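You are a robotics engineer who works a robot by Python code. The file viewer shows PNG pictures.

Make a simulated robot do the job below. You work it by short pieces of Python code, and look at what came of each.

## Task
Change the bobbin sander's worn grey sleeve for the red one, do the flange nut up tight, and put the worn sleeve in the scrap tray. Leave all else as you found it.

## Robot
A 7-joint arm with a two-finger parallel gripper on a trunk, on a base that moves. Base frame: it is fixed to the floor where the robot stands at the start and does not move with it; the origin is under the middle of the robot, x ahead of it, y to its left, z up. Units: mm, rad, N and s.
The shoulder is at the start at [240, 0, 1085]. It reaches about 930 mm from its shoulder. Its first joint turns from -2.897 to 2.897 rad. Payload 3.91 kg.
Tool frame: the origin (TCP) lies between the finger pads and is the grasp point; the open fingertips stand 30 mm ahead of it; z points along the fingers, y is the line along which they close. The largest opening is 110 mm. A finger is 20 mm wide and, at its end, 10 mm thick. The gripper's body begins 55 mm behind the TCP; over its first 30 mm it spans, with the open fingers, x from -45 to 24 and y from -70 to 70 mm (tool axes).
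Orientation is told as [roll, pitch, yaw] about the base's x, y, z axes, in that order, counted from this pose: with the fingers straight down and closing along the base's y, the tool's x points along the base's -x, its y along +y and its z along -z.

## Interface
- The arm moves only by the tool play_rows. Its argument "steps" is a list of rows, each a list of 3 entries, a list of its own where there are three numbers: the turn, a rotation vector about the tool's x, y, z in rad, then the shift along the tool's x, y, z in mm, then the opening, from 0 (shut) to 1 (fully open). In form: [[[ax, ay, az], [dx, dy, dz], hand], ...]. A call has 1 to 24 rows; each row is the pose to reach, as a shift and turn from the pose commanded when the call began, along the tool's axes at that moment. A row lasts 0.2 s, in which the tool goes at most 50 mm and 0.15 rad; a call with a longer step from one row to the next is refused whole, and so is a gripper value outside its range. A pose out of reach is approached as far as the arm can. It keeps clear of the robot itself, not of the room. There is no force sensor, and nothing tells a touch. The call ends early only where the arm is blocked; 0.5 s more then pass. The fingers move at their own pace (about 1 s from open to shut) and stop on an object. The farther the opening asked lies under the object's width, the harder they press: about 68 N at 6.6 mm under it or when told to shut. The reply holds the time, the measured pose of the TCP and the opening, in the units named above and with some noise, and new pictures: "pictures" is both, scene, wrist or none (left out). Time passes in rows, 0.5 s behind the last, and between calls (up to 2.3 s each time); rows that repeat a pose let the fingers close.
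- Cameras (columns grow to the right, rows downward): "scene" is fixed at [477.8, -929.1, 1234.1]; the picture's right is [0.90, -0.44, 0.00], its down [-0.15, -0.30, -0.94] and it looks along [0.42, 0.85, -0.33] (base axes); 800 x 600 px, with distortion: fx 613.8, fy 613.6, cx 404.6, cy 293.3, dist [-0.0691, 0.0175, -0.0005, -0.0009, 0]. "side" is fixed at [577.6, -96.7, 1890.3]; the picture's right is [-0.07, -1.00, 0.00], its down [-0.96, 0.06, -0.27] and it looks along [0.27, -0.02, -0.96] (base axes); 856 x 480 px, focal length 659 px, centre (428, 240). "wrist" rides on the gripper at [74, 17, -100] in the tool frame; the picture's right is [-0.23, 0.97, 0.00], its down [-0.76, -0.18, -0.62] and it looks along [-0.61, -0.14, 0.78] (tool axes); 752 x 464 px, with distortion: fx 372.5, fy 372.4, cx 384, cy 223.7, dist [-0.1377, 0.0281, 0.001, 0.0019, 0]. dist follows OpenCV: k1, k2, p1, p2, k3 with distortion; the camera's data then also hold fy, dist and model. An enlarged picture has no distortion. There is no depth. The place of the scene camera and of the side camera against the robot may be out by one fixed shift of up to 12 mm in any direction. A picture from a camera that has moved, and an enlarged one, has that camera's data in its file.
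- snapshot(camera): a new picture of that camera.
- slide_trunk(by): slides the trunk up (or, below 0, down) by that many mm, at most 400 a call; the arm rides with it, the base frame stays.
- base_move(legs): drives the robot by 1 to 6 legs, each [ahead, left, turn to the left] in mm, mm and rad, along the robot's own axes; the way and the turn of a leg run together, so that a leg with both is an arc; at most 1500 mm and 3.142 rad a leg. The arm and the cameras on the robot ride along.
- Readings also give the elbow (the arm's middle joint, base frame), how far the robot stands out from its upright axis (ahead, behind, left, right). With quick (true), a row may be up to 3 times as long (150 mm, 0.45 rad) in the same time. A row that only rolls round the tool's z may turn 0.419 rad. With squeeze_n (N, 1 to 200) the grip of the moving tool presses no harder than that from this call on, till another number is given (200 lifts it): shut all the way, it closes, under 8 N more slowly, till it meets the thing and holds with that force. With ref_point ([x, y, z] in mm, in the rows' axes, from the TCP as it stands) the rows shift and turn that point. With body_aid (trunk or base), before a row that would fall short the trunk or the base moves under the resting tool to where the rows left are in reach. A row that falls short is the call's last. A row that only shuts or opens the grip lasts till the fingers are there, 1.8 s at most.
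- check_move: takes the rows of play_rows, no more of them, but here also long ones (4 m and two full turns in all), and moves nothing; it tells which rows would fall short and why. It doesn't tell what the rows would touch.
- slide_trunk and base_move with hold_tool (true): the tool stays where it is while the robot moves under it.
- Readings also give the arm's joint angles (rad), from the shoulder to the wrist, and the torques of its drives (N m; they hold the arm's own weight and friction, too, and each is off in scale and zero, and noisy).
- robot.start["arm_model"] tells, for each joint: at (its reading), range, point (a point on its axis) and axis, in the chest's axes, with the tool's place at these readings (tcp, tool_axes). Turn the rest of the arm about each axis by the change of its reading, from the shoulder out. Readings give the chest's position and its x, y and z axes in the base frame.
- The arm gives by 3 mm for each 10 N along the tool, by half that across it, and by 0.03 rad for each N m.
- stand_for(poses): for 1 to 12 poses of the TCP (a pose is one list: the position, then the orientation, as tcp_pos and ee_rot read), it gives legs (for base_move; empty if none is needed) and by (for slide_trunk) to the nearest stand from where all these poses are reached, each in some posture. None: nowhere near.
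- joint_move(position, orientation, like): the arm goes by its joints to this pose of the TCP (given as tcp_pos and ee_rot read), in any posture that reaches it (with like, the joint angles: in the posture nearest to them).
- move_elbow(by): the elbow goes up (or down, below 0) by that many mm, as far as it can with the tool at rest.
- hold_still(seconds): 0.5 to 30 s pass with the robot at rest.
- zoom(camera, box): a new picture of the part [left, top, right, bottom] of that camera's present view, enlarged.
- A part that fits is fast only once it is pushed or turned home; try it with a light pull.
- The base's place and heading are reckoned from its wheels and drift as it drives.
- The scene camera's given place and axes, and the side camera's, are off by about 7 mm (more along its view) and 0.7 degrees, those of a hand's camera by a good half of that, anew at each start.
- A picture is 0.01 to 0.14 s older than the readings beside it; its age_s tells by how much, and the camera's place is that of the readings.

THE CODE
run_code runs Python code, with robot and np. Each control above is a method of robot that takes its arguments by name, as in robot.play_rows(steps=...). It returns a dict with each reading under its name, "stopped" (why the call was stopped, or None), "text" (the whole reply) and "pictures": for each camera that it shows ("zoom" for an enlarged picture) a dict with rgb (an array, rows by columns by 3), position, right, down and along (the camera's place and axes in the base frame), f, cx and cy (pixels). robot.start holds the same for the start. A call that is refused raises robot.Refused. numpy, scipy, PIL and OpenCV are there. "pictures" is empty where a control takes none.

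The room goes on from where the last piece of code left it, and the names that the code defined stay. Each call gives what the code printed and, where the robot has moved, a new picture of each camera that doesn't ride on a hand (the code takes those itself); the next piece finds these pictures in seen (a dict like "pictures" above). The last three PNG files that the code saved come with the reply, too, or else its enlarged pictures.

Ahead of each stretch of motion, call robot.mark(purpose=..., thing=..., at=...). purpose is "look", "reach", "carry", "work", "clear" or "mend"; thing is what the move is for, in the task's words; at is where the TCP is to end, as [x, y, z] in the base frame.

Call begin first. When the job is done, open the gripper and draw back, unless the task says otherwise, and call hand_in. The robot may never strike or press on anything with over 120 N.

Request:
begin()

```text
The code runs in /workdir/runs/start0.
t: 0.0
tcp_pos: [467.1, 118.0, 1246.8]
ee_rot: [0.003, -0.003, 0.002]
gripper_width: 110.1
joint angles: [0.81, 2.08, -0.709, 2.004, -0.67, 1.977, -1.51]
joint torques: [0.53, 8.51, 4.23, -4.34, 0.0, -0.1, 0.2]
elbow: [464.4, -202.6, 1284.4]
trunk travel left (down, up): [-600.0, 82.0]
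robot x, y, heading: [-2.3, 0.9, 0.003]
stands out: [540.0, 340.0, 340.0, 340.0]
chest position: [139.5, 0.0, 1084.4]
chest axes: [[1.0, 0.0, 0.0], [0.0, 1.0, 0.0], [0.0, 0.0, 1.0]]
at 0 s; pictures: scene, side
```

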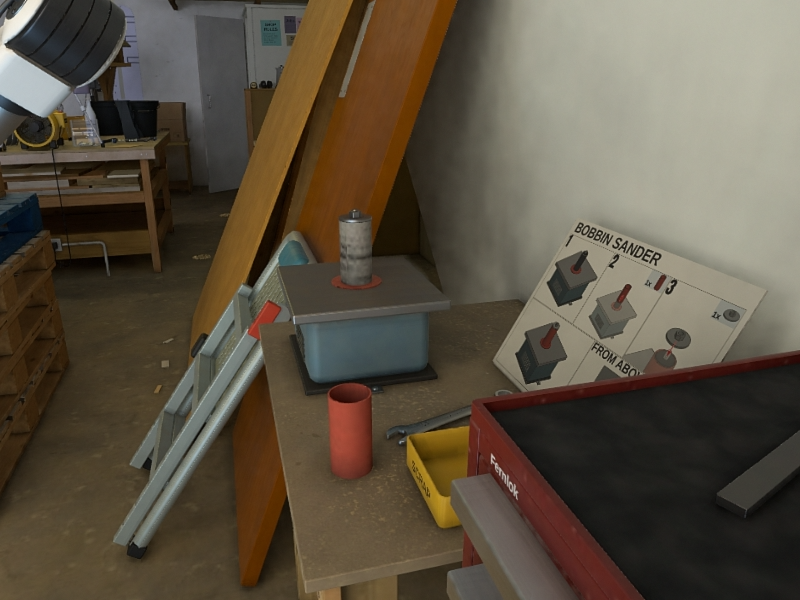

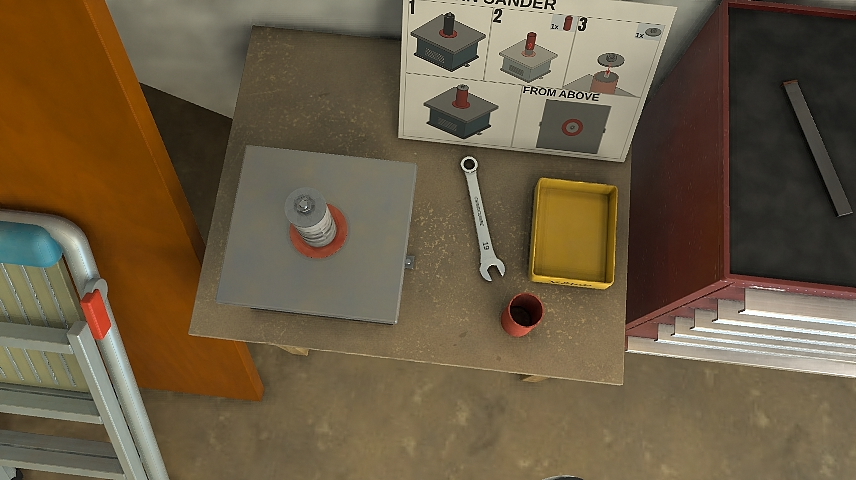

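```python
from PIL import Image
import json
print({k:v for k,v in robot.start.items() if k not in('pictures','text')})
def save(p,name):
    Image.fromarray(p['rgb']).save(name)
def meta(p):
    return {k:v for k,v in p.items() if k!='rgb'}
for k,p in robot.start['pictures'].items(): print(k, meta(p))
z1=robot.zoom(camera='scene',box=[485,205,785,430])['pictures']['zoom'];save(z1,'z1.png')
z2=robot.zoom(camera='side',box=[390,0,690,170])['pictures']['zoom'];save(z2,'z2.png')
z3=robot.zoom(camera='scene',box=[290,190,430,295])['pictures']['zoom'];save(z3,'z3.png')
print(meta(z1))
```

```text
{'stopped': None, 't': 0.0, 'tcp_pos': [467.1, 118.0, 1246.8], 'ee_rot': [0.003, -0.003, 0.002], 'gripper_width': 110.1, 'joint angles': [0.81, 2.08, -0.709, 2.004, -0.67, 1.977, -1.51], 'joint torques': [0.53, 8.51, 4.23, -4.34, 0.0, -0.1, 0.2], 'elbow': [464.4, -202.6, 1284.4], 'trunk travel left (down, up)': [-600.0, 82.0], 'robot x, y, heading': [-2.3, 0.9, 0.003], 'stands out': [540.0, 340.0, 340.0, 340.0], 'chest position': [139.5, 0.0, 1084.4], 'chest axes': [[1.0, 0.0, 0.0], [0.0, 1.0, 0.0], [0.0, 0.0, 1.0]], 'arm_model': {'at': [0.81053, 2.07973, -0.70913, 2.00364, -0.67003, 1.97781, -1.51041], 'range': [[-2.86234, 2.86234], [-1.15192, 2.16421], [-2.56563, 2.56563], [0.03491, 2.56563], [-2.86234, 2.86234], [-2.00713, 2.00713], [-3.00197, 3.00197]], 'point': [[100.0, 0.0, 100.0], [100.0, 0.0, 0.0], [165.0, -68.3, 52.6], [324.3, -202.5, 198.8], [340.4, -106.6, 270.0], [326.8, 117.6, 367.2], [326.9, 117.7, 297.2]], 'axis': [[0.0, 0.0, -1.0], [-0.7246, -0.6891, 0.0], [0.6018, -0.6328, 0.4873], [-0.7686, -0.293, 0.5686], [-0.0554, 0.9161, 0.3972], [-0.9982, -0.0597, -0.0017], [0.0016, 0.0015, -1.0]], 'slides': [False, False, False, False, False, False, False], 'tcp': [327.1, 117.9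, 162.2], 'tool_axes': [[-1.0, 0.0007, -0.0016], [0.0007, 1.0, 0.0015], [0.0016, 0.0015, -1.0]]}}
scene {'position': array([ 477.8, -929.1, 1234.1]), 'right': array([ 0.8958, -0.4444,  0.    ]), 'down': array([-0.1464, -0.2951, -0.9442]), 'along': array([ 0.4196,  0.8458, -0.3294]), 'f': 613.8, 'cx': 404.6, 'cy': 293.3, 'fy': 613.6, 'dist': array([-0.0691,  0.0175, -0.0005, -0.0009,  0.    ]), 'model': 'radial', 'age_s': 0.038}
wrist {'position': array([ 393.7,  134.4, 1348. ]), 'right': array([0.2291, 0.9734, 0.0016]), 'down': array([ 0.7596, -0.1798,  0.625 ]), 'along': array([ 0.6087, -0.142 , -0.7805]), 'f': 372.5, 'cx': 384.0, 'cy': 223.7, 'fy': 372.4, 'dist': array([-0.1377,  0.0281,  0.001 ,  0.0019,  0.    ]), 'model': 'radial', 'age_s': 0.047}
side {'position': array([ 577.6,  -96.7, 1890.3]), 'right': array([-0.0668, -0.9978,  0.    ]), 'down': array([-0.9605,  0.0643, -0.2708]), 'along': array([ 0.2702, -0.0181, -0.9626]), 'f': 659.4, 'cx': 428.0, 'cy': 240.0, 'age_s': 0.042}
{'position': array([ 477.8, -929.1, 1234.1]), 'right': array([ 0.8958, -0.4444,  0.    ]), 'down': array([-0.1464, -0.2951, -0.9442]), 'along': array([ 0.4196,  0.8458, -0.3294]), 'f': 1575.0, 'cx': -206.7, 'cy': 236.1, 'age_s': 0.038}
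at 0 s; pictures: z1.png, z2.png, z3.png
```

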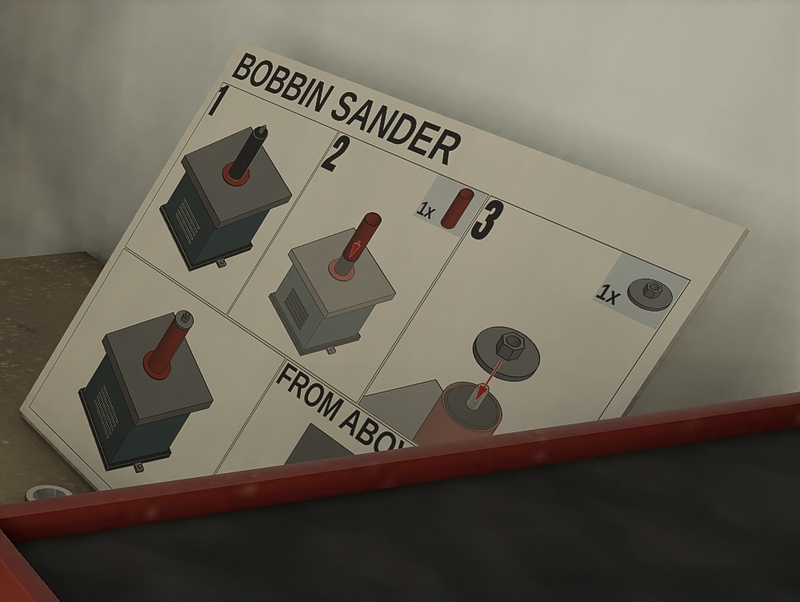

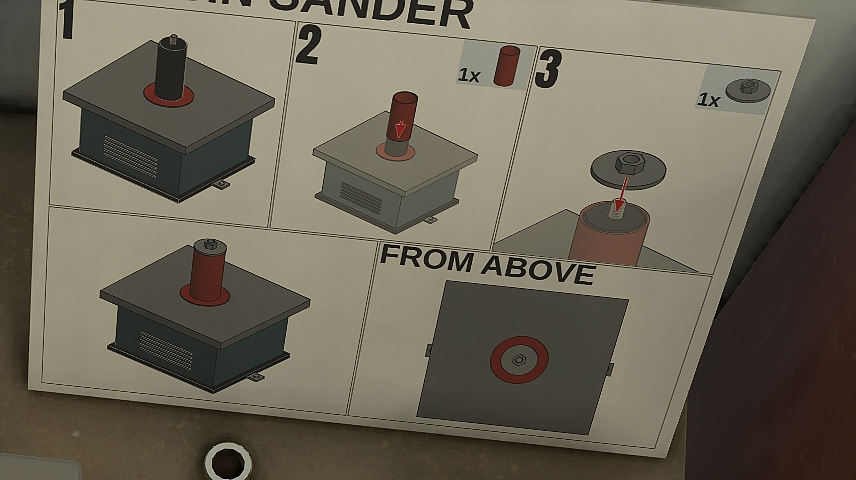

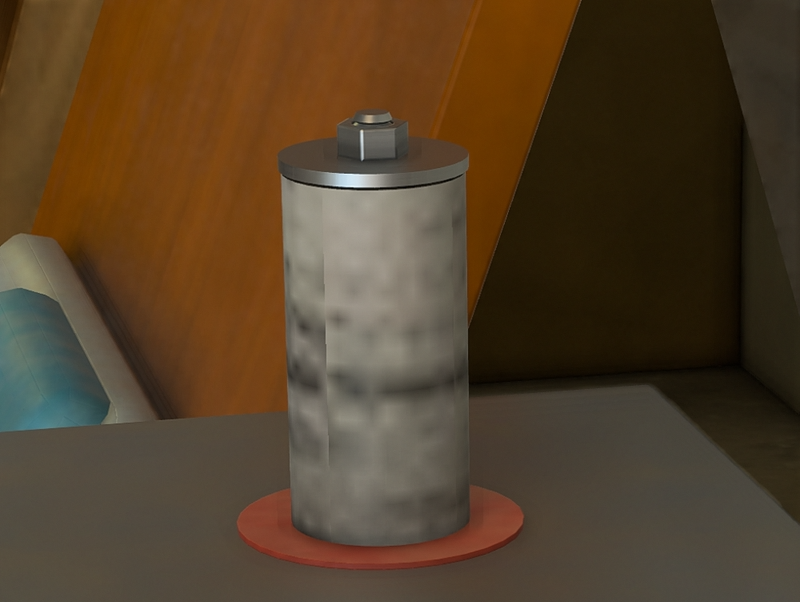

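```python
Z={}
def zoom(cam,box,name):
    p=robot.zoom(camera=cam,box=box)['pictures']['zoom'];save(p,name+'.png');Z[name]=p;print(name,meta(p),p['rgb'].shape);return p
Z['z3']=z3
print(meta(z3))
zoom('side',[245,180,388,260],'a1')
zoom('side',[400,145,700,345],'a2')
zoom('scene',[300,365,540,545],'a3')
w=robot.snapshot(camera='wrist')['pictures']['wrist'];print(meta(w));Z['w0']=w
```

```text
{'position': array([ 477.8, -929.1, 1234.1]), 'right': array([ 0.8958, -0.4444,  0.    ]), 'down': array([-0.1464, -0.2951, -0.9442]), 'along': array([ 0.4196,  0.8458, -0.3294]), 'f': 3495.8, 'cx': 655.1, 'cy': 591.1, 'age_s': 0.038}
a1 {'position': array([ 577.6,  -96.7, 1890.3]), 'right': array([-0.0668, -0.9978,  0.    ]), 'down': array([-0.9605,  0.0643, -0.2708]), 'along': array([ 0.2702, -0.0181, -0.9626]), 'f': 3947.1, 'cx': 1095.4, 'cy': 359.7, 'age_s': 0.042} (480, 856, 3)
a2 {'position': array([ 577.6,  -96.7, 1890.3]), 'right': array([-0.0668, -0.9978,  0.    ]), 'down': array([-0.9605,  0.0643, -0.2708]), 'along': array([ 0.2702, -0.0181, -0.9626]), 'f': 1582.5, 'cx': 135.2, 'cy': 228.0, 'age_s': 0.042} (480, 856, 3)
a3 {'position': array([ 477.8, -929.1, 1234.1]), 'right': array([ 0.8958, -0.4444,  0.    ]), 'down': array([-0.1464, -0.2951, -0.9442]), 'along': array([ 0.4196,  0.8458, -0.3294]), 'f': 2006.6, 'cx': 348.1, 'cy': -234.9, 'age_s': 0.038} (602, 800, 3)
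{'position': array([ 393.7,  134.4, 1348. ]), 'right': array([0.2291, 0.9734, 0.0016]), 'down': array([ 0.7596, -0.1798,  0.625 ]), 'along': array([ 0.6087, -0.142 , -0.7805]), 'f': 372.5, 'cx': 384.0, 'cy': 223.7, 'fy': 372.4, 'dist': array([-0.1377,  0.0281,  0.001 ,  0.0019,  0.    ]), 'model': 'radial', 'age_s': 0.047}
at 0 s; pictures: a1.png, a2.png, a3.png
```

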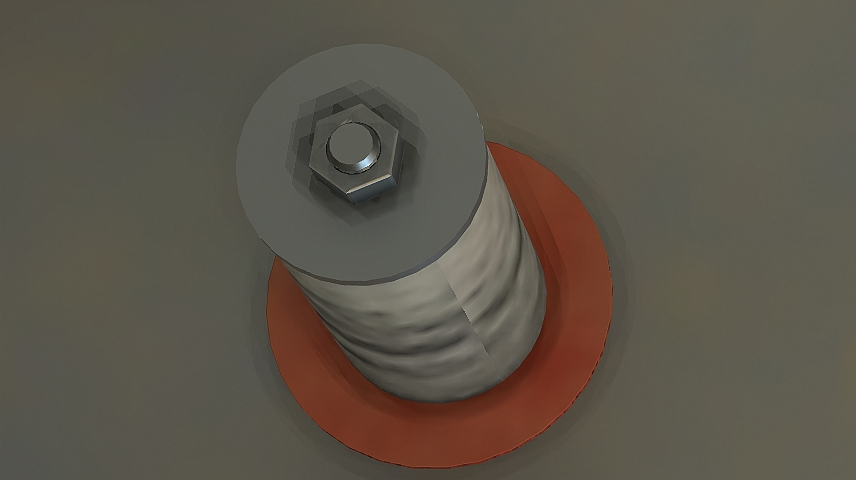

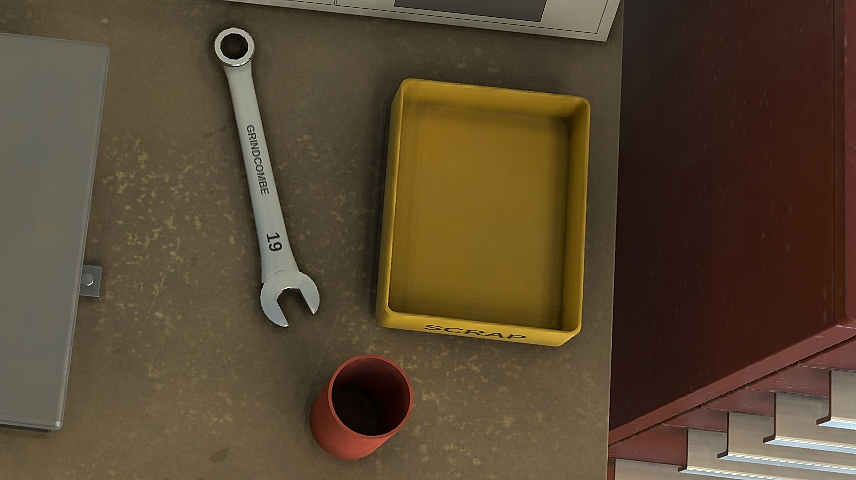

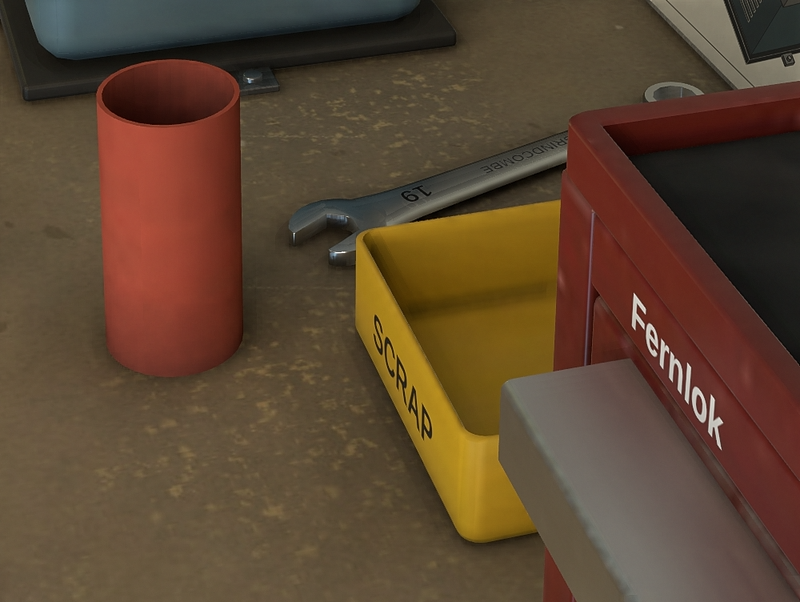

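```python
save(w,'w0.png')
zoom('scene',[260,230,480,410],'a4');zoom('side',[190,130,440,345],'a5')
```

```text
a4 {'position': array([ 477.8, -929.1, 1234.1]), 'right': array([ 0.8958, -0.4444,  0.    ]), 'down': array([-0.1464, -0.2951, -0.9442]), 'along': array([ 0.4196,  0.8458, -0.3294]), 'f': 2039.9, 'cx': 515.7, 'cy': 211.2, 'age_s': 0.038} (602, 800, 3)
a5 {'position': array([ 577.6,  -96.7, 1890.3]), 'right': array([-0.0668, -0.9978,  0.    ]), 'down': array([-0.9605,  0.0643, -0.2708]), 'along': array([ 0.2702, -0.0181, -0.9626]), 'f': 1472.1, 'cx': 680.3, 'cy': 245.6, 'age_s': 0.042} (480, 856, 3)
at 0 s; pictures: w0.png, a4.png, a5.png
```

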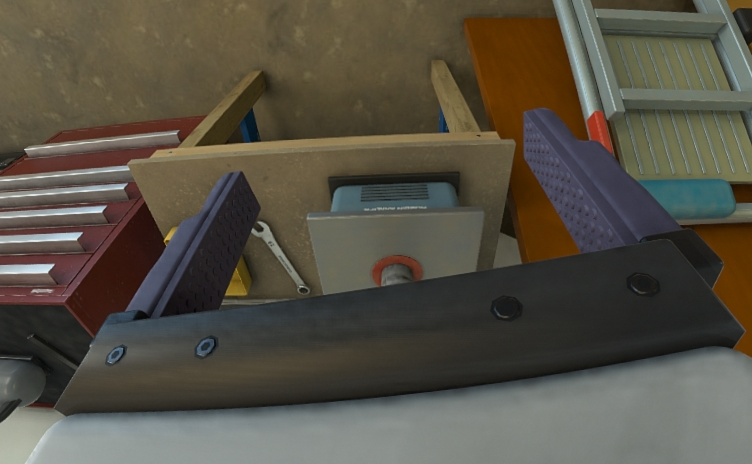

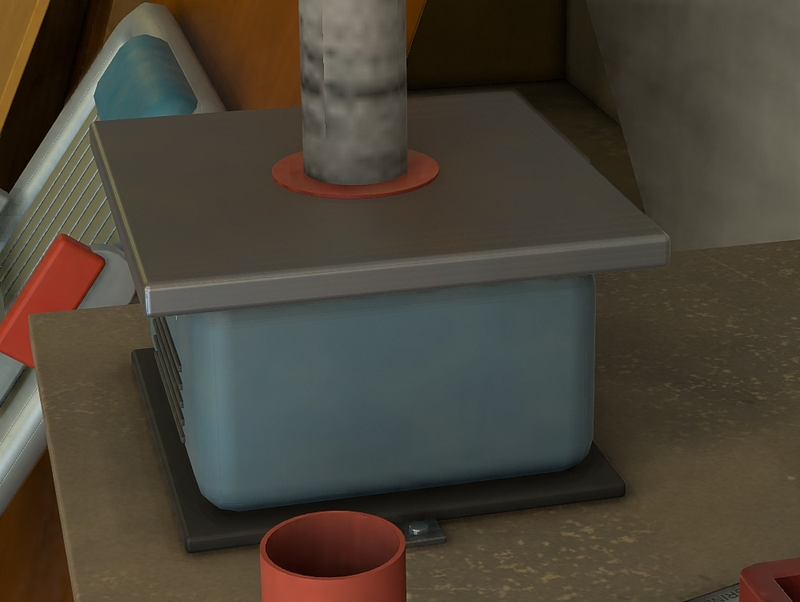

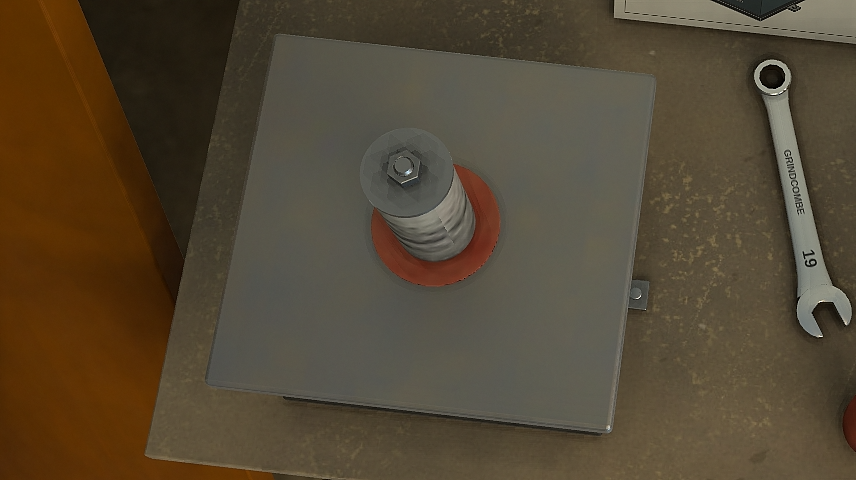

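```python
zoom('side',[425,140,530,200],'b1');zoom('side',[440,235,545,295],'b2');zoom('side',[570,45,650,100],'b3')
```

```text
b1 {'position': array([ 577.6,  -96.7, 1890.3]), 'right': array([-0.0668, -0.9978,  0.    ]), 'down': array([-0.9605,  0.0643, -0.2708]), 'along': array([ 0.2702, -0.0181, -0.9626]), 'f': 5275.2, 'cx': 32.0, 'cy': 800.0, 'age_s': 0.042} (480, 856, 3)
b2 {'position': array([ 577.6,  -96.7, 1890.3]), 'right': array([-0.0668, -0.9978,  0.    ]), 'down': array([-0.9605,  0.0643, -0.2708]), 'along': array([ 0.2702, -0.0181, -0.9626]), 'f': 5275.2, 'cx': -88.0, 'cy': 40.0, 'age_s': 0.042} (480, 856, 3)
b3 {'position': array([ 577.6,  -96.7, 1890.3]), 'right': array([-0.0668, -0.9978,  0.    ]), 'down': array([-0.9605,  0.0643, -0.2708]), 'along': array([ 0.2702, -0.0181, -0.9626]), 'f': 5754.7, 'cx': -1160.4, 'cy': 1701.8, 'age_s': 0.042} (480, 856, 3)
at 0 s; pictures: b1.png, b2.png, b3.png
```

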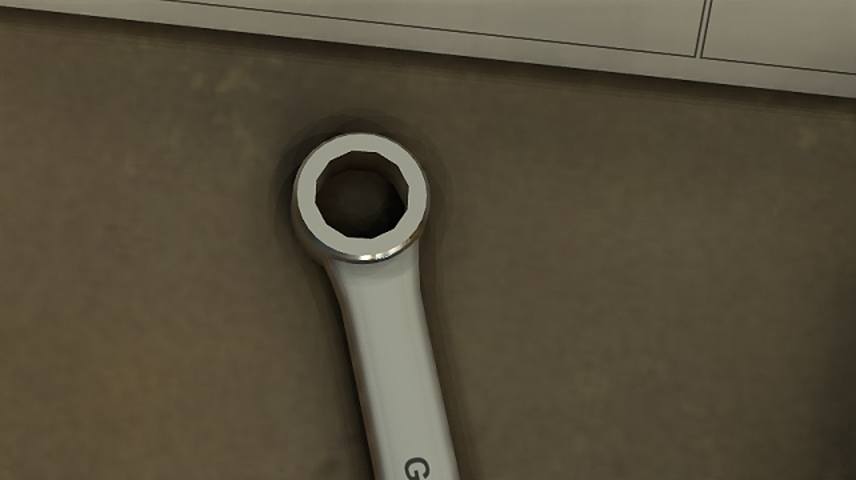

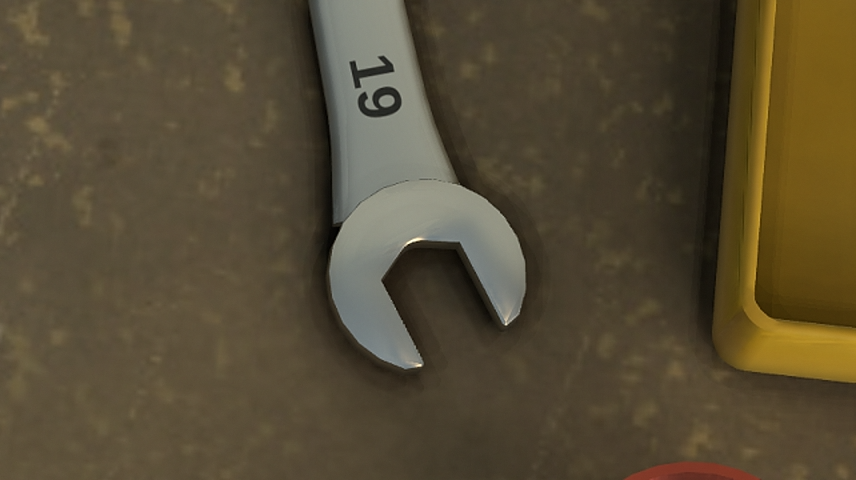

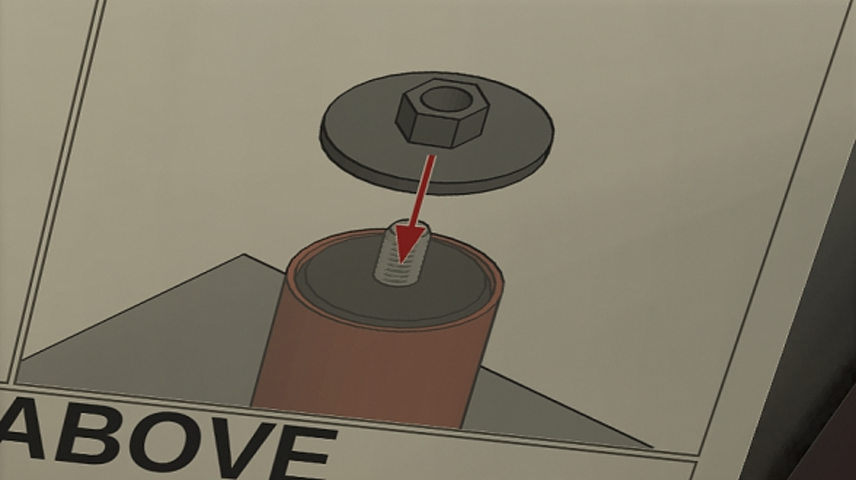

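```python
zoom('scene',[325,195,385,240],'b4');zoom('scene',[375,400,475,460],'b5');zoom('scene',[465,370,535,420],'b6')
```

```text
b4 {'position': array([ 477.8, -929.1, 1234.1]), 'right': array([ 0.8958, -0.4444,  0.    ]), 'down': array([-0.1464, -0.2951, -0.9442]), 'along': array([ 0.4196,  0.8458, -0.3294]), 'f': 8153.6, 'cx': 1060.1, 'cy': 1309.6, 'age_s': 0.038} (602, 800, 3)
b5 {'position': array([ 477.8, -929.1, 1234.1]), 'right': array([ 0.8958, -0.4444,  0.    ]), 'down': array([-0.1464, -0.2951, -0.9442]), 'along': array([ 0.4196,  0.8458, -0.3294]), 'f': 4881.0, 'cx': 236.3, 'cy': -792.0, 'age_s': 0.038} (602, 800, 3)
b6 {'position': array([ 477.8, -929.1, 1234.1]), 'right': array([ 0.8958, -0.4444,  0.    ]), 'down': array([-0.1464, -0.2951, -0.9442]), 'along': array([ 0.4196,  0.8458, -0.3294]), 'f': 6936.5, 'cx': -684.6, 'cy': -854.7, 'age_s': 0.038} (602, 800, 3)
at 0 s; pictures: b4.png, b5.png, b6.png
```

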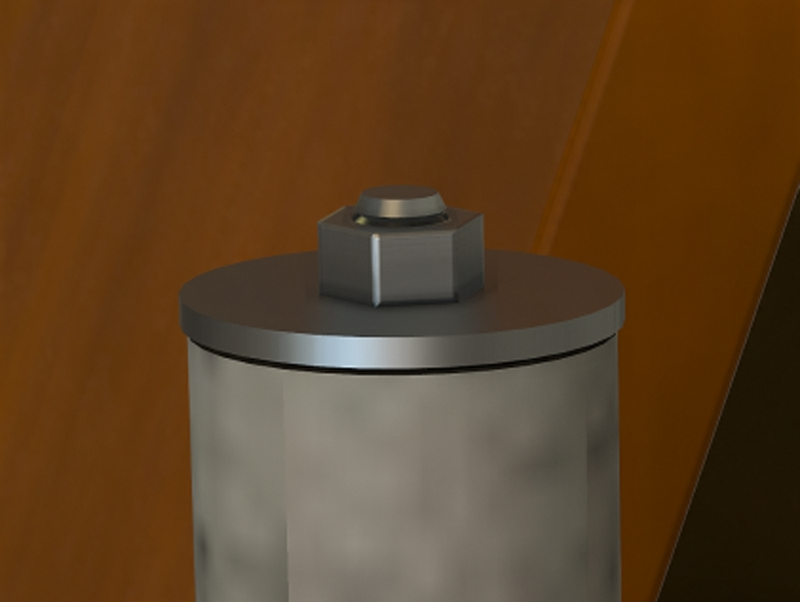

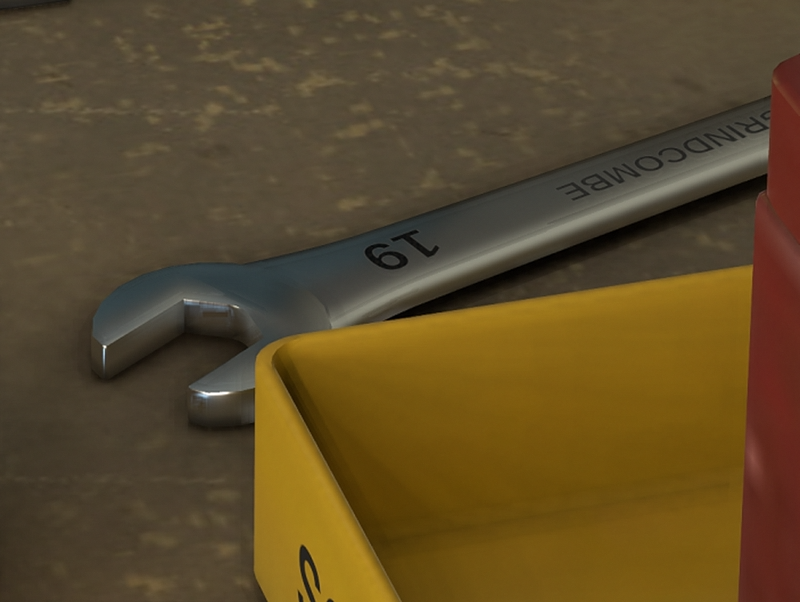

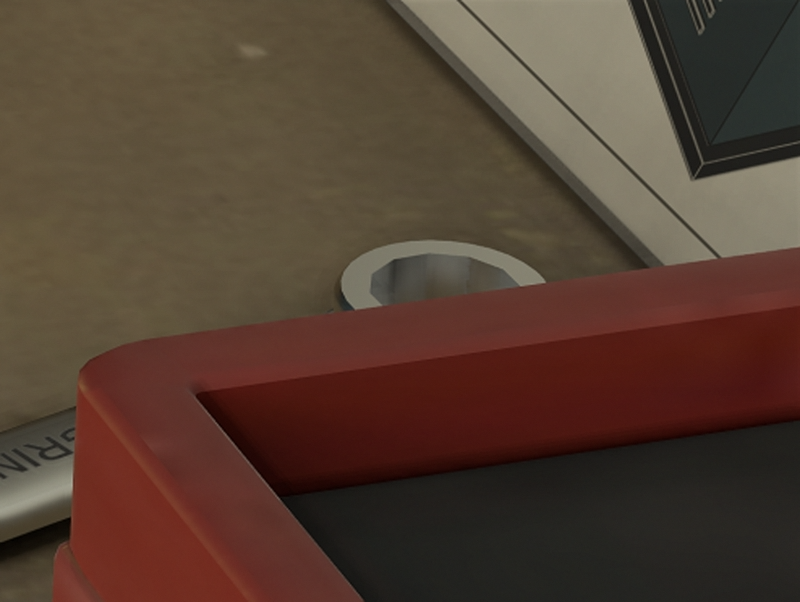

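```python
import cv2
from scipy.spatial.transform import Rotation as Ro
from scipy.optimize import least_squares
np.set_printoptions(precision=3,suppress=True,linewidth=150)
Z['sc0']=robot.start['pictures']['scene'];Z['sd0']=robot.start['pictures']['side']
def axes(p):
    R=np.array([p['right'],p['down'],p['along']],float)
    U,_,V=np.linalg.svd(R);return U@V
def norm_px(p,uv):
    if isinstance(p,str):p=Z[p]
    if 'dist' in p:
        K=np.array([[p['f'],0,p['cx']],[0,p.get('fy',p['f']),p['cy']],[0,0,1]])
        xy=cv2.undistortPointsIter(np.array([[uv]],float),K,np.array(p['dist'],float),None,None,(3,100,1e-10))[0,0]
    else: xy=np.array([(uv[0]-p['cx'])/p['f'],(uv[1]-p['cy'])/p['f']])
    return xy
def ray(p,uv):
    if isinstance(p,str):p=Z[p]
    xy=norm_px(p,uv)
    d=axes(p).T@np.array([xy[0],xy[1],1]);return np.array(p['position'],float),d/np.linalg.norm(d)
def proj(p,X):
    if isinstance(p,str):p=Z[p]
    c=(np.asarray(X,float)-p['position'])@axes(p).T
    x=c[...,0]/c[...,2];y=c[...,1]/c[...,2]
    if 'dist' in p:
        k1,k2,p1,p2,k3=p['dist'];r2=x*x+y*y;s=1+k1*r2+k2*r2*r2
        x,y=x*s+2*p1*x*y+p2*(r2+2*x*x),y*s+p1*(r2+2*y*y)+2*p2*x*y
    return np.stack([p['cx']+p['f']*x,p['cy']+p.get('fy',p['f'])*y],-1)
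def tri(*obs):
    A=np.zeros((3,3));b=np.zeros(3);rs=[ray(*o) for o in obs]
    for o,d in rs:
        M=np.eye(3)-np.outer(d,d);A+=M;b+=M@o
    X=np.linalg.solve(A,b)
    return X,[round(float(np.linalg.norm(np.cross(X-o,d))),1) for o,d in rs]
def onz(p,uv,z):
    o,d=ray(p,uv);return o+d*(z-o[2])/d[2]
print('stud top',tri(('a1',(350,143)),('b4',(400,192))))
print('flange top',tri(('a1',(360,159)),('b4',(402,293))))
print('red ring',tri(('a1',(439,300)),('z3',(380,522))))
print('table FR',tri(('a5',(610,430)),('a4',(147,288))))
print('table BR',tri(('a5',(655,76)),('a4',(668,235))))
print('table FL',tri(('a5',(208,382)),('a4',(92,123))))
print('table BL',tri(('a5',(277,35)),('a4',(517,91))))
print('red top',tri(('a2',(371,395)),('a3',(168,92))))
print('ring',tri(('b1',(362,194)),('b6',(444,283))))
print('tip L',tri(('b2',(421,366)),('b5',(104,345))))
print('tip R',tri(('b2',(506,324)),('b5',(196,392))))
print('jaw in L',tri(('b2',(383,282)),('b5',(185,300))))
print('bench FL',tri(('a5',(146,455)),('a4',(29,314))))
print('bench FR',tri(('sd0',(623,383)),('sc0',(305,582))))
print('bolt',tri(('a5',(637,293)),('a4',(418,526))))
print('tray FL',tri(('a2',(385,312)),('a3',(362,233))))
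print('tray FR',tri(('a2',(577,331)),('a3',(472,438))))
```

```text
stud top (array([ 878.08 ,   58.026, 1021.474]), [7.1, 7.1])
flange top (array([ 878.381,   58.181, 1008.013]), [7.4, 7.4])
red ring (array([878.448,  58.706, 889.061]), [8.1, 8.1])
table FR (array([725.008, -57.434, 886.826]), [6.8, 6.8])
table BR (array([ 980.99 , -102.884,  888.053]), [7.6, 7.6])
table FL (array([775.367, 217.542, 886.704]), [8.1, 8.1])
table BL (array([1032.973,  172.605,  886.108]), [7.3, 7.3])
red top (array([ 736.811, -262.477,  849.909]), [7.7, 7.7])
ring (array([1030.606, -201.012,  748.856]), [8.2, 8.2])
tip L (array([ 809.165, -223.632,  743.282]), [8.0, 8.0])
tip R (array([ 817.951, -243.509,  742.205]), [7.7, 7.7])
jaw in L (array([ 828.826, -216.871,  743.6  ]), [7.8, 7.8])
bench FL (array([750.345, 312.182, 734.923]), [9.4, 9.4])
bench FR (array([ 616.072, -433.274,  735.308]), [9.3, 9.3])
bolt (array([853.745, -78.58 , 742.877]), [8.9, 8.9])
tray FL (array([ 808.217, -290.073,  780.596]), [6.5, 6.5])
tray FR (array([ 784.362, -424.792,  781.2  ]), [7.4, 7.4])
at 0 s; pictures: none, as the robot has not moved
```

```python
zoom('wrist',[295,160,505,300],'w0a');zoom('wrist',[115,130,335,310],'w0b');zoom('wrist',[480,90,700,260],'w0c')
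```

```text
w0a {'position': array([ 393.7,  134.4, 1348. ]), 'right': array([0.229, 0.973, 0.002]), 'down': array([ 0.76 , -0.18 ,  0.625]), 'along': array([ 0.609, -0.142, -0.78 ]), 'f': 1198.3, 'cx': 323.1, 'cy': 208.8, 'age_s': 0.047} (459, 752, 3)
w0b {'position': array([ 393.7,  134.4, 1348. ]), 'right': array([0.229, 0.973, 0.002]), 'down': array([ 0.76 , -0.18 ,  0.625]), 'along': array([ 0.609, -0.142, -0.78 ]), 'f': 868.3, 'cx': 777.0, 'cy': 239.8, 'age_s': 0.047} (459, 752, 3)
w0c {'position': array([ 393.7,  134.4, 1348. ]), 'right': array([0.229, 0.973, 0.002]), 'down': array([ 0.76 , -0.18 ,  0.625]), 'along': array([ 0.609, -0.142, -0.78 ]), 'f': 895.1, 'cx': -167.3, 'cy': 363.1, 'age_s': 0.047} (459, 752, 3)
at 0 s; pictures: w0a.png, w0b.png, w0c.png
```

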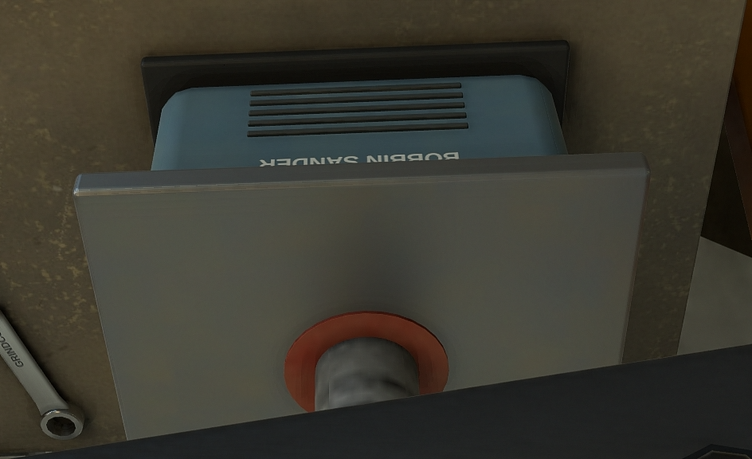

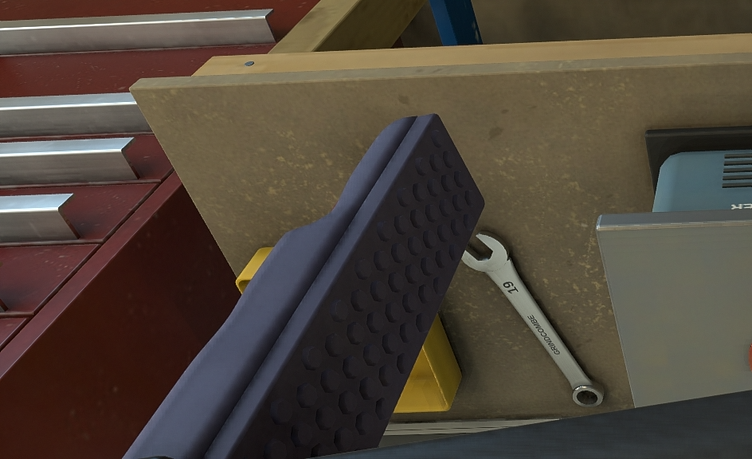

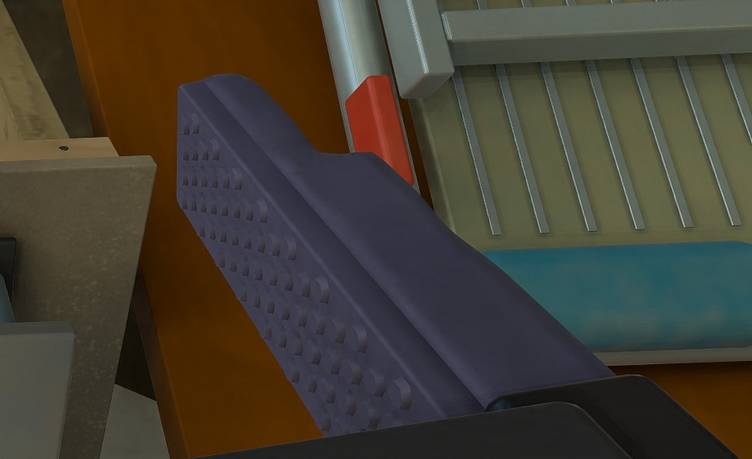

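```python
AM=robot.start['arm_model']
R0=np.diag([-1.,1,-1])
def rot_of(e): return Ro.from_euler('xyz',e).as_matrix()@R0
def eul_of(R): return Ro.from_matrix(R@R0.T).as_euler('xyz')
def Rz(a): return Ro.from_rotvec([0,0,a]).as_matrix()
def fk(q,full=False):
    R=np.eye(3);t=np.zeros(3);pts=[];axs=[]
    for i in range(7):
        a=np.array(AM['axis'][i]);a=a/np.linalg.norm(a);p=np.array(AM['point'][i])
        pts.append(R@p+t);axs.append(R@a)
        Ri=Ro.from_rotvec(a*(q[i]-AM['at'][i])).as_matrix()
        t=R@(p-Ri@p)+t;R=R@Ri
    P=R@np.array(AM['tcp'])+t;Rt=R@np.array(AM['tool_axes']).T
    return (P,Rt,np.array(pts),np.array(axs)) if full else (P,Rt)
print(fk(robot.start['joint angles']))
OBS={
'stud':[('a1',(350,143)),('b4',(400,192))],
'flange':[('a1',(360,159)),('b4',(402,293))],
'redring':[('a1',(439,300)),('z3',(380,522)),('w0a',(367,366))],
'tFR':[('a5',(610,430)),('a4',(147,288)),('w0a',(76,193))],
'tBR':[('a5',(655,76)),('a4',(668,235))],
'tFL':[('a5',(208,382)),('a4',(92,123)),('w0a',(648,170))],
'tBL':[('a5',(277,35)),('a4',(517,91))],
'redtop':[('a2',(371,395)),('a3',(168,92))],
'ring':[('b1',(362,194)),('b6',(444,283)),('w0a',(62,425))],
'tipL':[('b2',(421,366)),('b5',(104,345))],
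'tipR':[('b2',(506,324)),('b5',(196,392))],
'jawL':[('b2',(383,282)),('b5',(185,300))],
'bFL':[('a5',(146,455)),('a4',(29,314)),('w0c',(156,166))],
'bFR':[('sd0',(623,383)),('sc0',(305,582)),('w0b',(130,89))],
'bolt':[('a5',(637,293)),('a4',(418,526))],
'trayFL':[('a2',(385,312)),('a3',(362,233))],
'trayFR':[('a2',(577,331)),('a3',(472,438))],
}
def kind(n):
    p=Z[n]
    if abs(p['position'][2]-1890.3)<.01 and abs(p['position'][0]-577.6)<30 : return 'side'
    if abs(p['position'][2]-1234.1)<.01 and abs(p['position'][1]+929.1)<30: return 'scene'
    return 'wrist'
CAL={'side':np.zeros(6),'scene':np.zeros(6),'wrist':np.zeros(6)}
def cam(n,cal=None):
    cal=CAL if cal is None else cal
    p=dict(Z[n]);c=cal[kind(n)];A=axes(p)
    p['position']=np.array(p['position'])+A.T@c[:3]
    A2=Ro.from_rotvec(c[3:]).as_matrix()@A
    p['right'],p['down'],p['along']=A2
    return p
def ba0():
    names=list(OBS);X0=np.array([tri(*OBS[k])[0] for k in names])
    def f(x):
        cal={'side':x[:6],'scene':x[6:12],'wrist':x[12:18]};X=dict(zip(names,x[18:].reshape(-1,3)));r=[]
        cs={}
        for k in names:
            for n,uv in OBS[k]:
                if n not in cs: cs[n]=cam(n,cal)
                r+=list((proj(cs[n],X[k])-uv)/max(1.0,Z[n]['f']/2000))
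        for k,s in(('side',1),('scene',1),('wrist',.55)):
            r+=list(cal[k][:3]/(s*np.array([6,6,8])))+list(cal[k][3:]/(s*.008))
        for g in(['tFR','tBR','tFL','tBL'],['bFL','bFR']):
            for k in g[1:]: r.append((X[k][2]-X[g[0]][2])/.4)
        for k in('stud','flange'): r+=list((X[k]-X['redring'])[:2]/.2)
        return np.array(r)
    s=least_squares(f,np.r_[np.zeros(18),X0.ravel()],x_scale='jac')
    return s,names
s,names=ba0();print(s.cost,s.x[:18].reshape(3,6))
for k,X in zip(names,s.x[18:].reshape(-1,3)):print(k,X)
CAL={'side':s.x[:6],'scene':s.x[6:12],'wrist':s.x[12:18]}
for uv,z in(((630,352),100),((630,340),200),((745,290),900),((730,277),1000),((728,3),1000),((535,380),0),((300,353),0),((262,400),0)): print(uv,onz(cam('sd0'),uv,z))
print(tri((cam('sd0'),(727,277)),(cam('sc0'),(473,401))),tri((cam('sd0'),(745,290)),(cam('sc0'),(453,482))))
print(robot.stand_for(poses=[[940,-212,765,0,0,-3.0],[737,-262,830,0,0,-3.0],[878,58,1160,0,0,-3],[990,-30,1040,0,0,2.5]]))
```

```text
(array([326.909, 118.21 , 162.159]), array([[-1.   ,  0.   ,  0.002],
       [ 0.   ,  1.   ,  0.002],
       [-0.002,  0.002, -1.   ]]))
19.17428058431584 [[ 1.166  4.562  1.324  0.007 -0.003 -0.002]
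 [-0.935  5.198  0.169 -0.004 -0.006  0.001]
 [ 0.972  2.535 -1.135  0.001 -0.005  0.   ]]
stud [ 873.778   52.487 1019.451]
flange [ 873.831   52.489 1006.217]
redring [873.762  52.501 887.37 ]
tFR [720.98  -62.32  885.982]
tBR [ 975.127 -108.897  886.243]
tFL [771.76  212.236 885.923]
tBL [1027.545  164.864  885.875]
redtop [ 731.098 -267.279  848.962]
ring [1022.844 -207.785  749.559]
tipL [ 802.992 -229.079  743.549]
tipR [ 811.663 -249.009  742.574]
jawL [ 822.576 -222.46   743.898]
bFL [746.853 305.581 735.915]
bFR [ 609.314 -437.352  735.939]
bolt [847.774 -84.465 742.975]
trayFL [ 802.258 -295.573  780.767]
trayFR [ 777.188 -429.765  781.657]
(630, 352) [ 712.143 -655.754  100.   ]
(630, 340) [ 734.459 -629.071  200.   ]
(745, 290) [ 730.851 -594.875  900.   ]
(730, 277) [ 734.308 -527.469 1000.   ]
(728, 3) [1163.439 -606.602 1000.   ]
(535, 380) [ 661.04  -409.171    0.   ]
(300, 353) [781.534 247.065   0.   ]
(262, 400) [659.19  354.806   0.   ]
(array([ 740.135, -538.027,  969.371]), [0.0, 0.0]) (array([ 713.911, -576.142,  924.695]), [13.7, 13.7])
{'stopped': None, 'text': 'legs: [[225.0, 0.0, 0.0]]\nby: 0.0', 'legs': [[225.0, 0.0, 0.0]], 'by': 0.0, 'pictures': {}}
at 0 s; pictures: scene, side
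```

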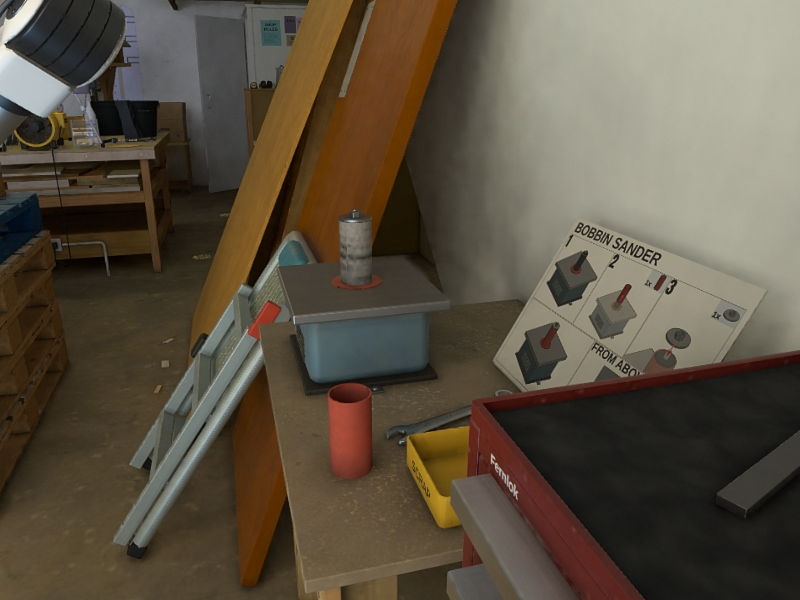

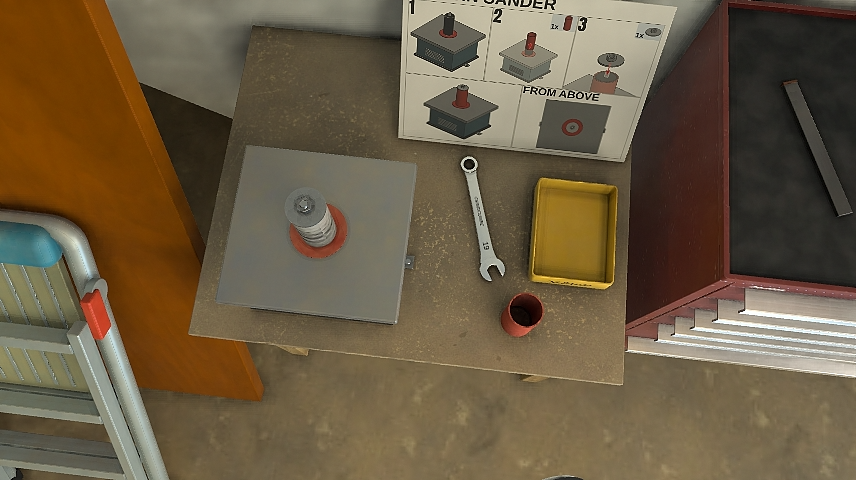

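```python
LOG=[]
def show(r):
    print({k:r.get(k) for k in('stopped','t','tcp_pos','ee_rot','gripper_width','joint angles','joint torques','elbow','chest position')})
robot.mark(purpose='reach',thing='spanner',at=[677,118,1247])
r=robot.base_move(legs=[[210,0,0]]);LOG.append(r);print(r['text'])
for k,p in r['pictures'].items():print(k,meta(p))
```

```text
t: 1.9
tcp_pos: [676.0, 115.9, 1246.9]
ee_rot: [0.003, -0.003, 0.0]
gripper_width: 110.1
joint angles: [0.81, 2.08, -0.709, 2.004, -0.67, 1.977, -1.51]
joint torques: [0.55, 8.39, 4.08, -4.43, 0.04, -0.1, 0.21]
elbow: [668.6, -203.7, 1284.6]
trunk travel left (down, up): [-600.0, 82.0]
robot x, y, heading: [209.8, -1.8, -0.004]
stands out: [541.0, 340.0, 340.0, 340.0]
chest position: [348.6, -1.3, 1085.5]
chest axes: [[1.0, -0.0018, -0.0003], [0.0018, 1.0, 0.0], [0.0003, 0.0, 1.0]]
scene {'position': array([ 477.8, -929.1, 1234.1]), 'right': array([ 0.896, -0.444,  0.   ]), 'down': array([-0.146, -0.295, -0.944]), 'along': array([ 0.42 ,  0.846, -0.329]), 'f': 613.8, 'cx': 404.6, 'cy': 293.3, 'fy': 613.6, 'dist': array([-0.069,  0.018, -0.001, -0.001,  0.   ]), 'model': 'radial', 'age_s': 0.045}
at 2 s; pictures: scene, side
```

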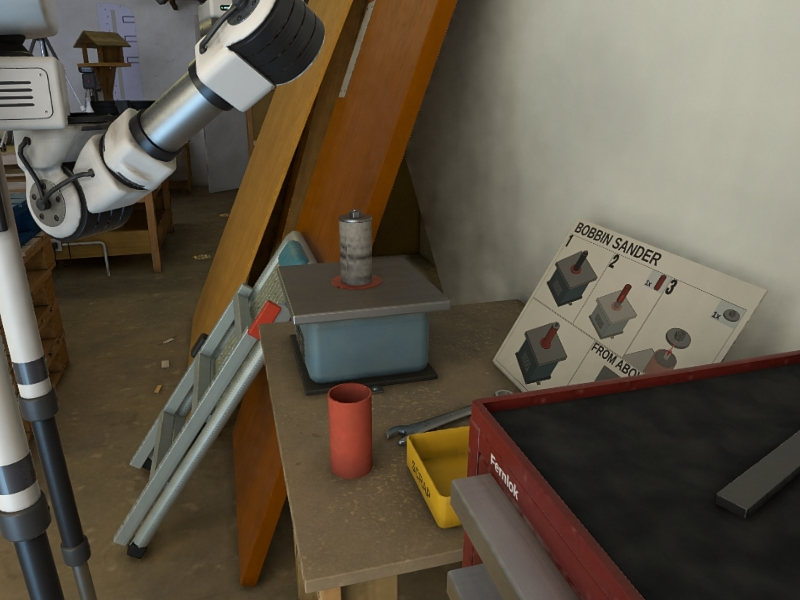

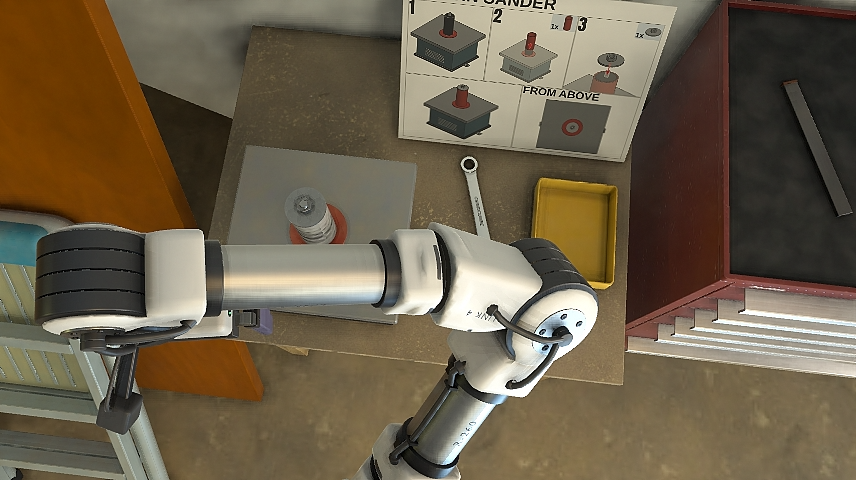

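```python
def snap(c,name):
    r=robot.snapshot(camera=c);p=r['pictures'][c];Z[name]=p;save(p,name+'.png');return r
r=snap('wrist','w1');print(r['text']);print(meta(Z['w1']))
from scipy.interpolate import CubicSpline,PchipInterpolator
CMD={'p':np.array([676.0,116.0,1247.0]),'R':rot_of([0.003,-0.003,0.0]),'g':1.0}
def Ryaw(y): return Rz(y)@R0
def rows_of(poses):
    out=[]
    for p,R,g in poses:
        out.append([Ro.from_matrix(CMD['R'].T@R).as_rotvec().round(5).tolist(),(CMD['R'].T@(np.array(p)-CMD['p'])).round(3).tolist(),float(np.clip(g,0,1))])
    return out
def path(wps,v=42,w=.14,ease=.25,nmin=2,start=None):
    # wps: list of (xyz,yaw,opening); smooth curve, yaw unwrapped
    W=np.array([np.r_[start[0],start[1],start[2]] if start else np.r_[CMD['p'],CMD['yaw'],CMD['g']]]+[np.r_[p,y,g] for p,y,g in wps],float)
    d=np.maximum(np.linalg.norm(np.diff(W[:,:3],axis=0),axis=1)/v,np.abs(np.diff(W[:,3]))/w)+1e-6
    u=np.r_[0,np.cumsum(d)];S=PchipInterpolator(u,W)
    uu=np.linspace(0,u[-1],800);Q=S(uu)
    c=np.r_[0,np.cumsum(np.maximum(np.linalg.norm(np.diff(Q[:,:3],axis=0),axis=1)/v,np.abs(np.diff(Q[:,3]))/w)+1e-9)]
    n=max(nmin,int(np.ceil(c[-1]+min(2,c[-1]*.6))))
    sp=np.ones(n)
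    if n>=4: sp[0]=sp[-1]=.35;sp[1]=sp[-2]=.75
    while (sp/sp.sum()*c[-1]).max()>1.04:
        n+=1;sp=np.ones(n)
        if n>=4: sp[0]=sp[-1]=.35;sp[1]=sp[-2]=.75
    cc=np.cumsum(sp)/sp.sum()*c[-1]
    return [(q[:3],q[3],q[4]) for q in S(np.interp(cc,c,uu))]
CMD['yaw']=0.0
def play(ps,pictures='none',**kw):
    r=None
    for i in range(0,len(ps),24):
        ch=ps[i:i+24]
        r=robot.play_rows(steps=rows_of([(p,Ryaw(y),g) for p,y,g in ch]),pictures=pictures,**kw)
        p,y,g=ch[-1];CMD.update(p=np.array(p,float),R=Ryaw(y),yaw=y,g=g)
        r['cmd']=(np.array(p),y,g);LOG.append(r)
        if r['stopped']: print('STOPPED',r['text']);break
    return r
def check(ps): print(robot.check_move(steps=rows_of([(p,Ryaw(y),g) for p,y,g in ps]))['text'])
ps=path([([800,-40,1200],-1.2,.8),([915,-195,1030],-2.5,.55),([945,-218,880],-3.0,.45)])
print(len(ps));check(ps[:24])
for p in ps:print(p)
```

```text
taken
{'position': array([ 602.6,  132.5, 1347.5]), 'right': array([0.231, 0.973, 0.001]), 'down': array([ 0.759, -0.181,  0.625]), 'along': array([ 0.609, -0.143, -0.781]), 'f': 372.5, 'cx': 384.0, 'cy': 223.7, 'fy': 372.4, 'dist': array([-0.138,  0.028,  0.001,  0.002,  0.   ]), 'model': 'radial', 'age_s': 0.053}
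24
every row is in reach
(array([ 681.284,  109.529, 1246.891]), np.float64(-0.047943141387866935), np.float64(0.9925749176544906))
(array([ 692.523,   95.724, 1245.953]), np.float64(-0.15067844436189673), np.float64(0.976499091242314))
(array([ 707.327,   77.454, 1243.33 ]), np.float64(-0.28765884832725575), np.float64(0.9547185499985495))
(array([ 721.913,   59.342, 1239.32 ]), np.float64(-0.42463925229261534), np.float64(0.9325480825063939))
(array([ 736.275,   41.392, 1234.12 ]), np.float64(-0.5616196562579838), np.float64(0.9099938234902167))
(array([ 750.404,   23.609, 1227.93 ]), np.float64(-0.6986000602233515), np.float64(0.8870619076743691))
(array([ 764.292,    5.996, 1220.946]), np.float64(-0.8355804641887072), np.float64(0.8637584697831798))
(array([ 777.93 ,  -11.442, 1213.366]), np.float64(-0.9725608681540725), np.float64(0.840089644540949))
(array([ 791.31 ,  -28.702, 1205.389]), np.float64(-1.1095412721194464), np.float64(0.8160615666719574))
(array([ 804.446,  -45.863, 1197.082]), np.float64(-1.2465216429272836), np.float64(0.7916615625860542))
(array([ 817.589,  -63.831, 1186.972]), np.float64(-1.3835020524660788), np.float64(0.7666861544093203))
(array([ 830.724,  -82.489, 1174.674]), np.float64(-1.5204824717071046), np.float64(0.7411510797732924))
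(array([ 843.749, -101.378, 1160.282]), np.float64(-1.6574628902109585), np.float64(0.7151461155148509))
(array([ 856.558, -120.044, 1143.879]), np.float64(-1.7944433048678723), np.float64(0.6887583550806525))
(array([ 869.045, -138.03 , 1125.538]), np.float64(-1.9314237077314795), np.float64(0.6620732243344959))
(array([ 881.103, -154.872, 1105.325]), np.float64(-2.0684041220998606), np.float64(0.6351754561537185))
(array([ 892.62 , -170.095, 1083.297]), np.float64(-2.2053845671535504), np.float64(0.6081500789573144))
(array([ 903.479, -183.205, 1059.506]), np.float64(-2.3423649209690964), np.float64(0.581083458124726))
(array([ 913.556, -193.682, 1033.994]), np.float64(-2.47934536852995), np.float64(0.5540642895449432))
(array([ 922.799, -201.897, 1003.425]), np.float64(-2.616325759160297), np.float64(0.5270096260136004))
(array([ 931.144, -208.876,  964.661]), np.float64(-2.750480515946421), np.float64(0.5002544246594273))
(array([ 938.156, -214.042,  924.504]), np.float64(-2.872173745123577), np.float64(0.4758077122190161))
(array([ 942.886, -216.925,  894.186]), np.float64(-2.959498270112597), np.float64(0.45818822099894335))
(array([ 945., -218.,  880.]), np.float64(-3.0), np.float64(0.45000000000000007))
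at 2 s; pictures: scene, side, w1.png
```

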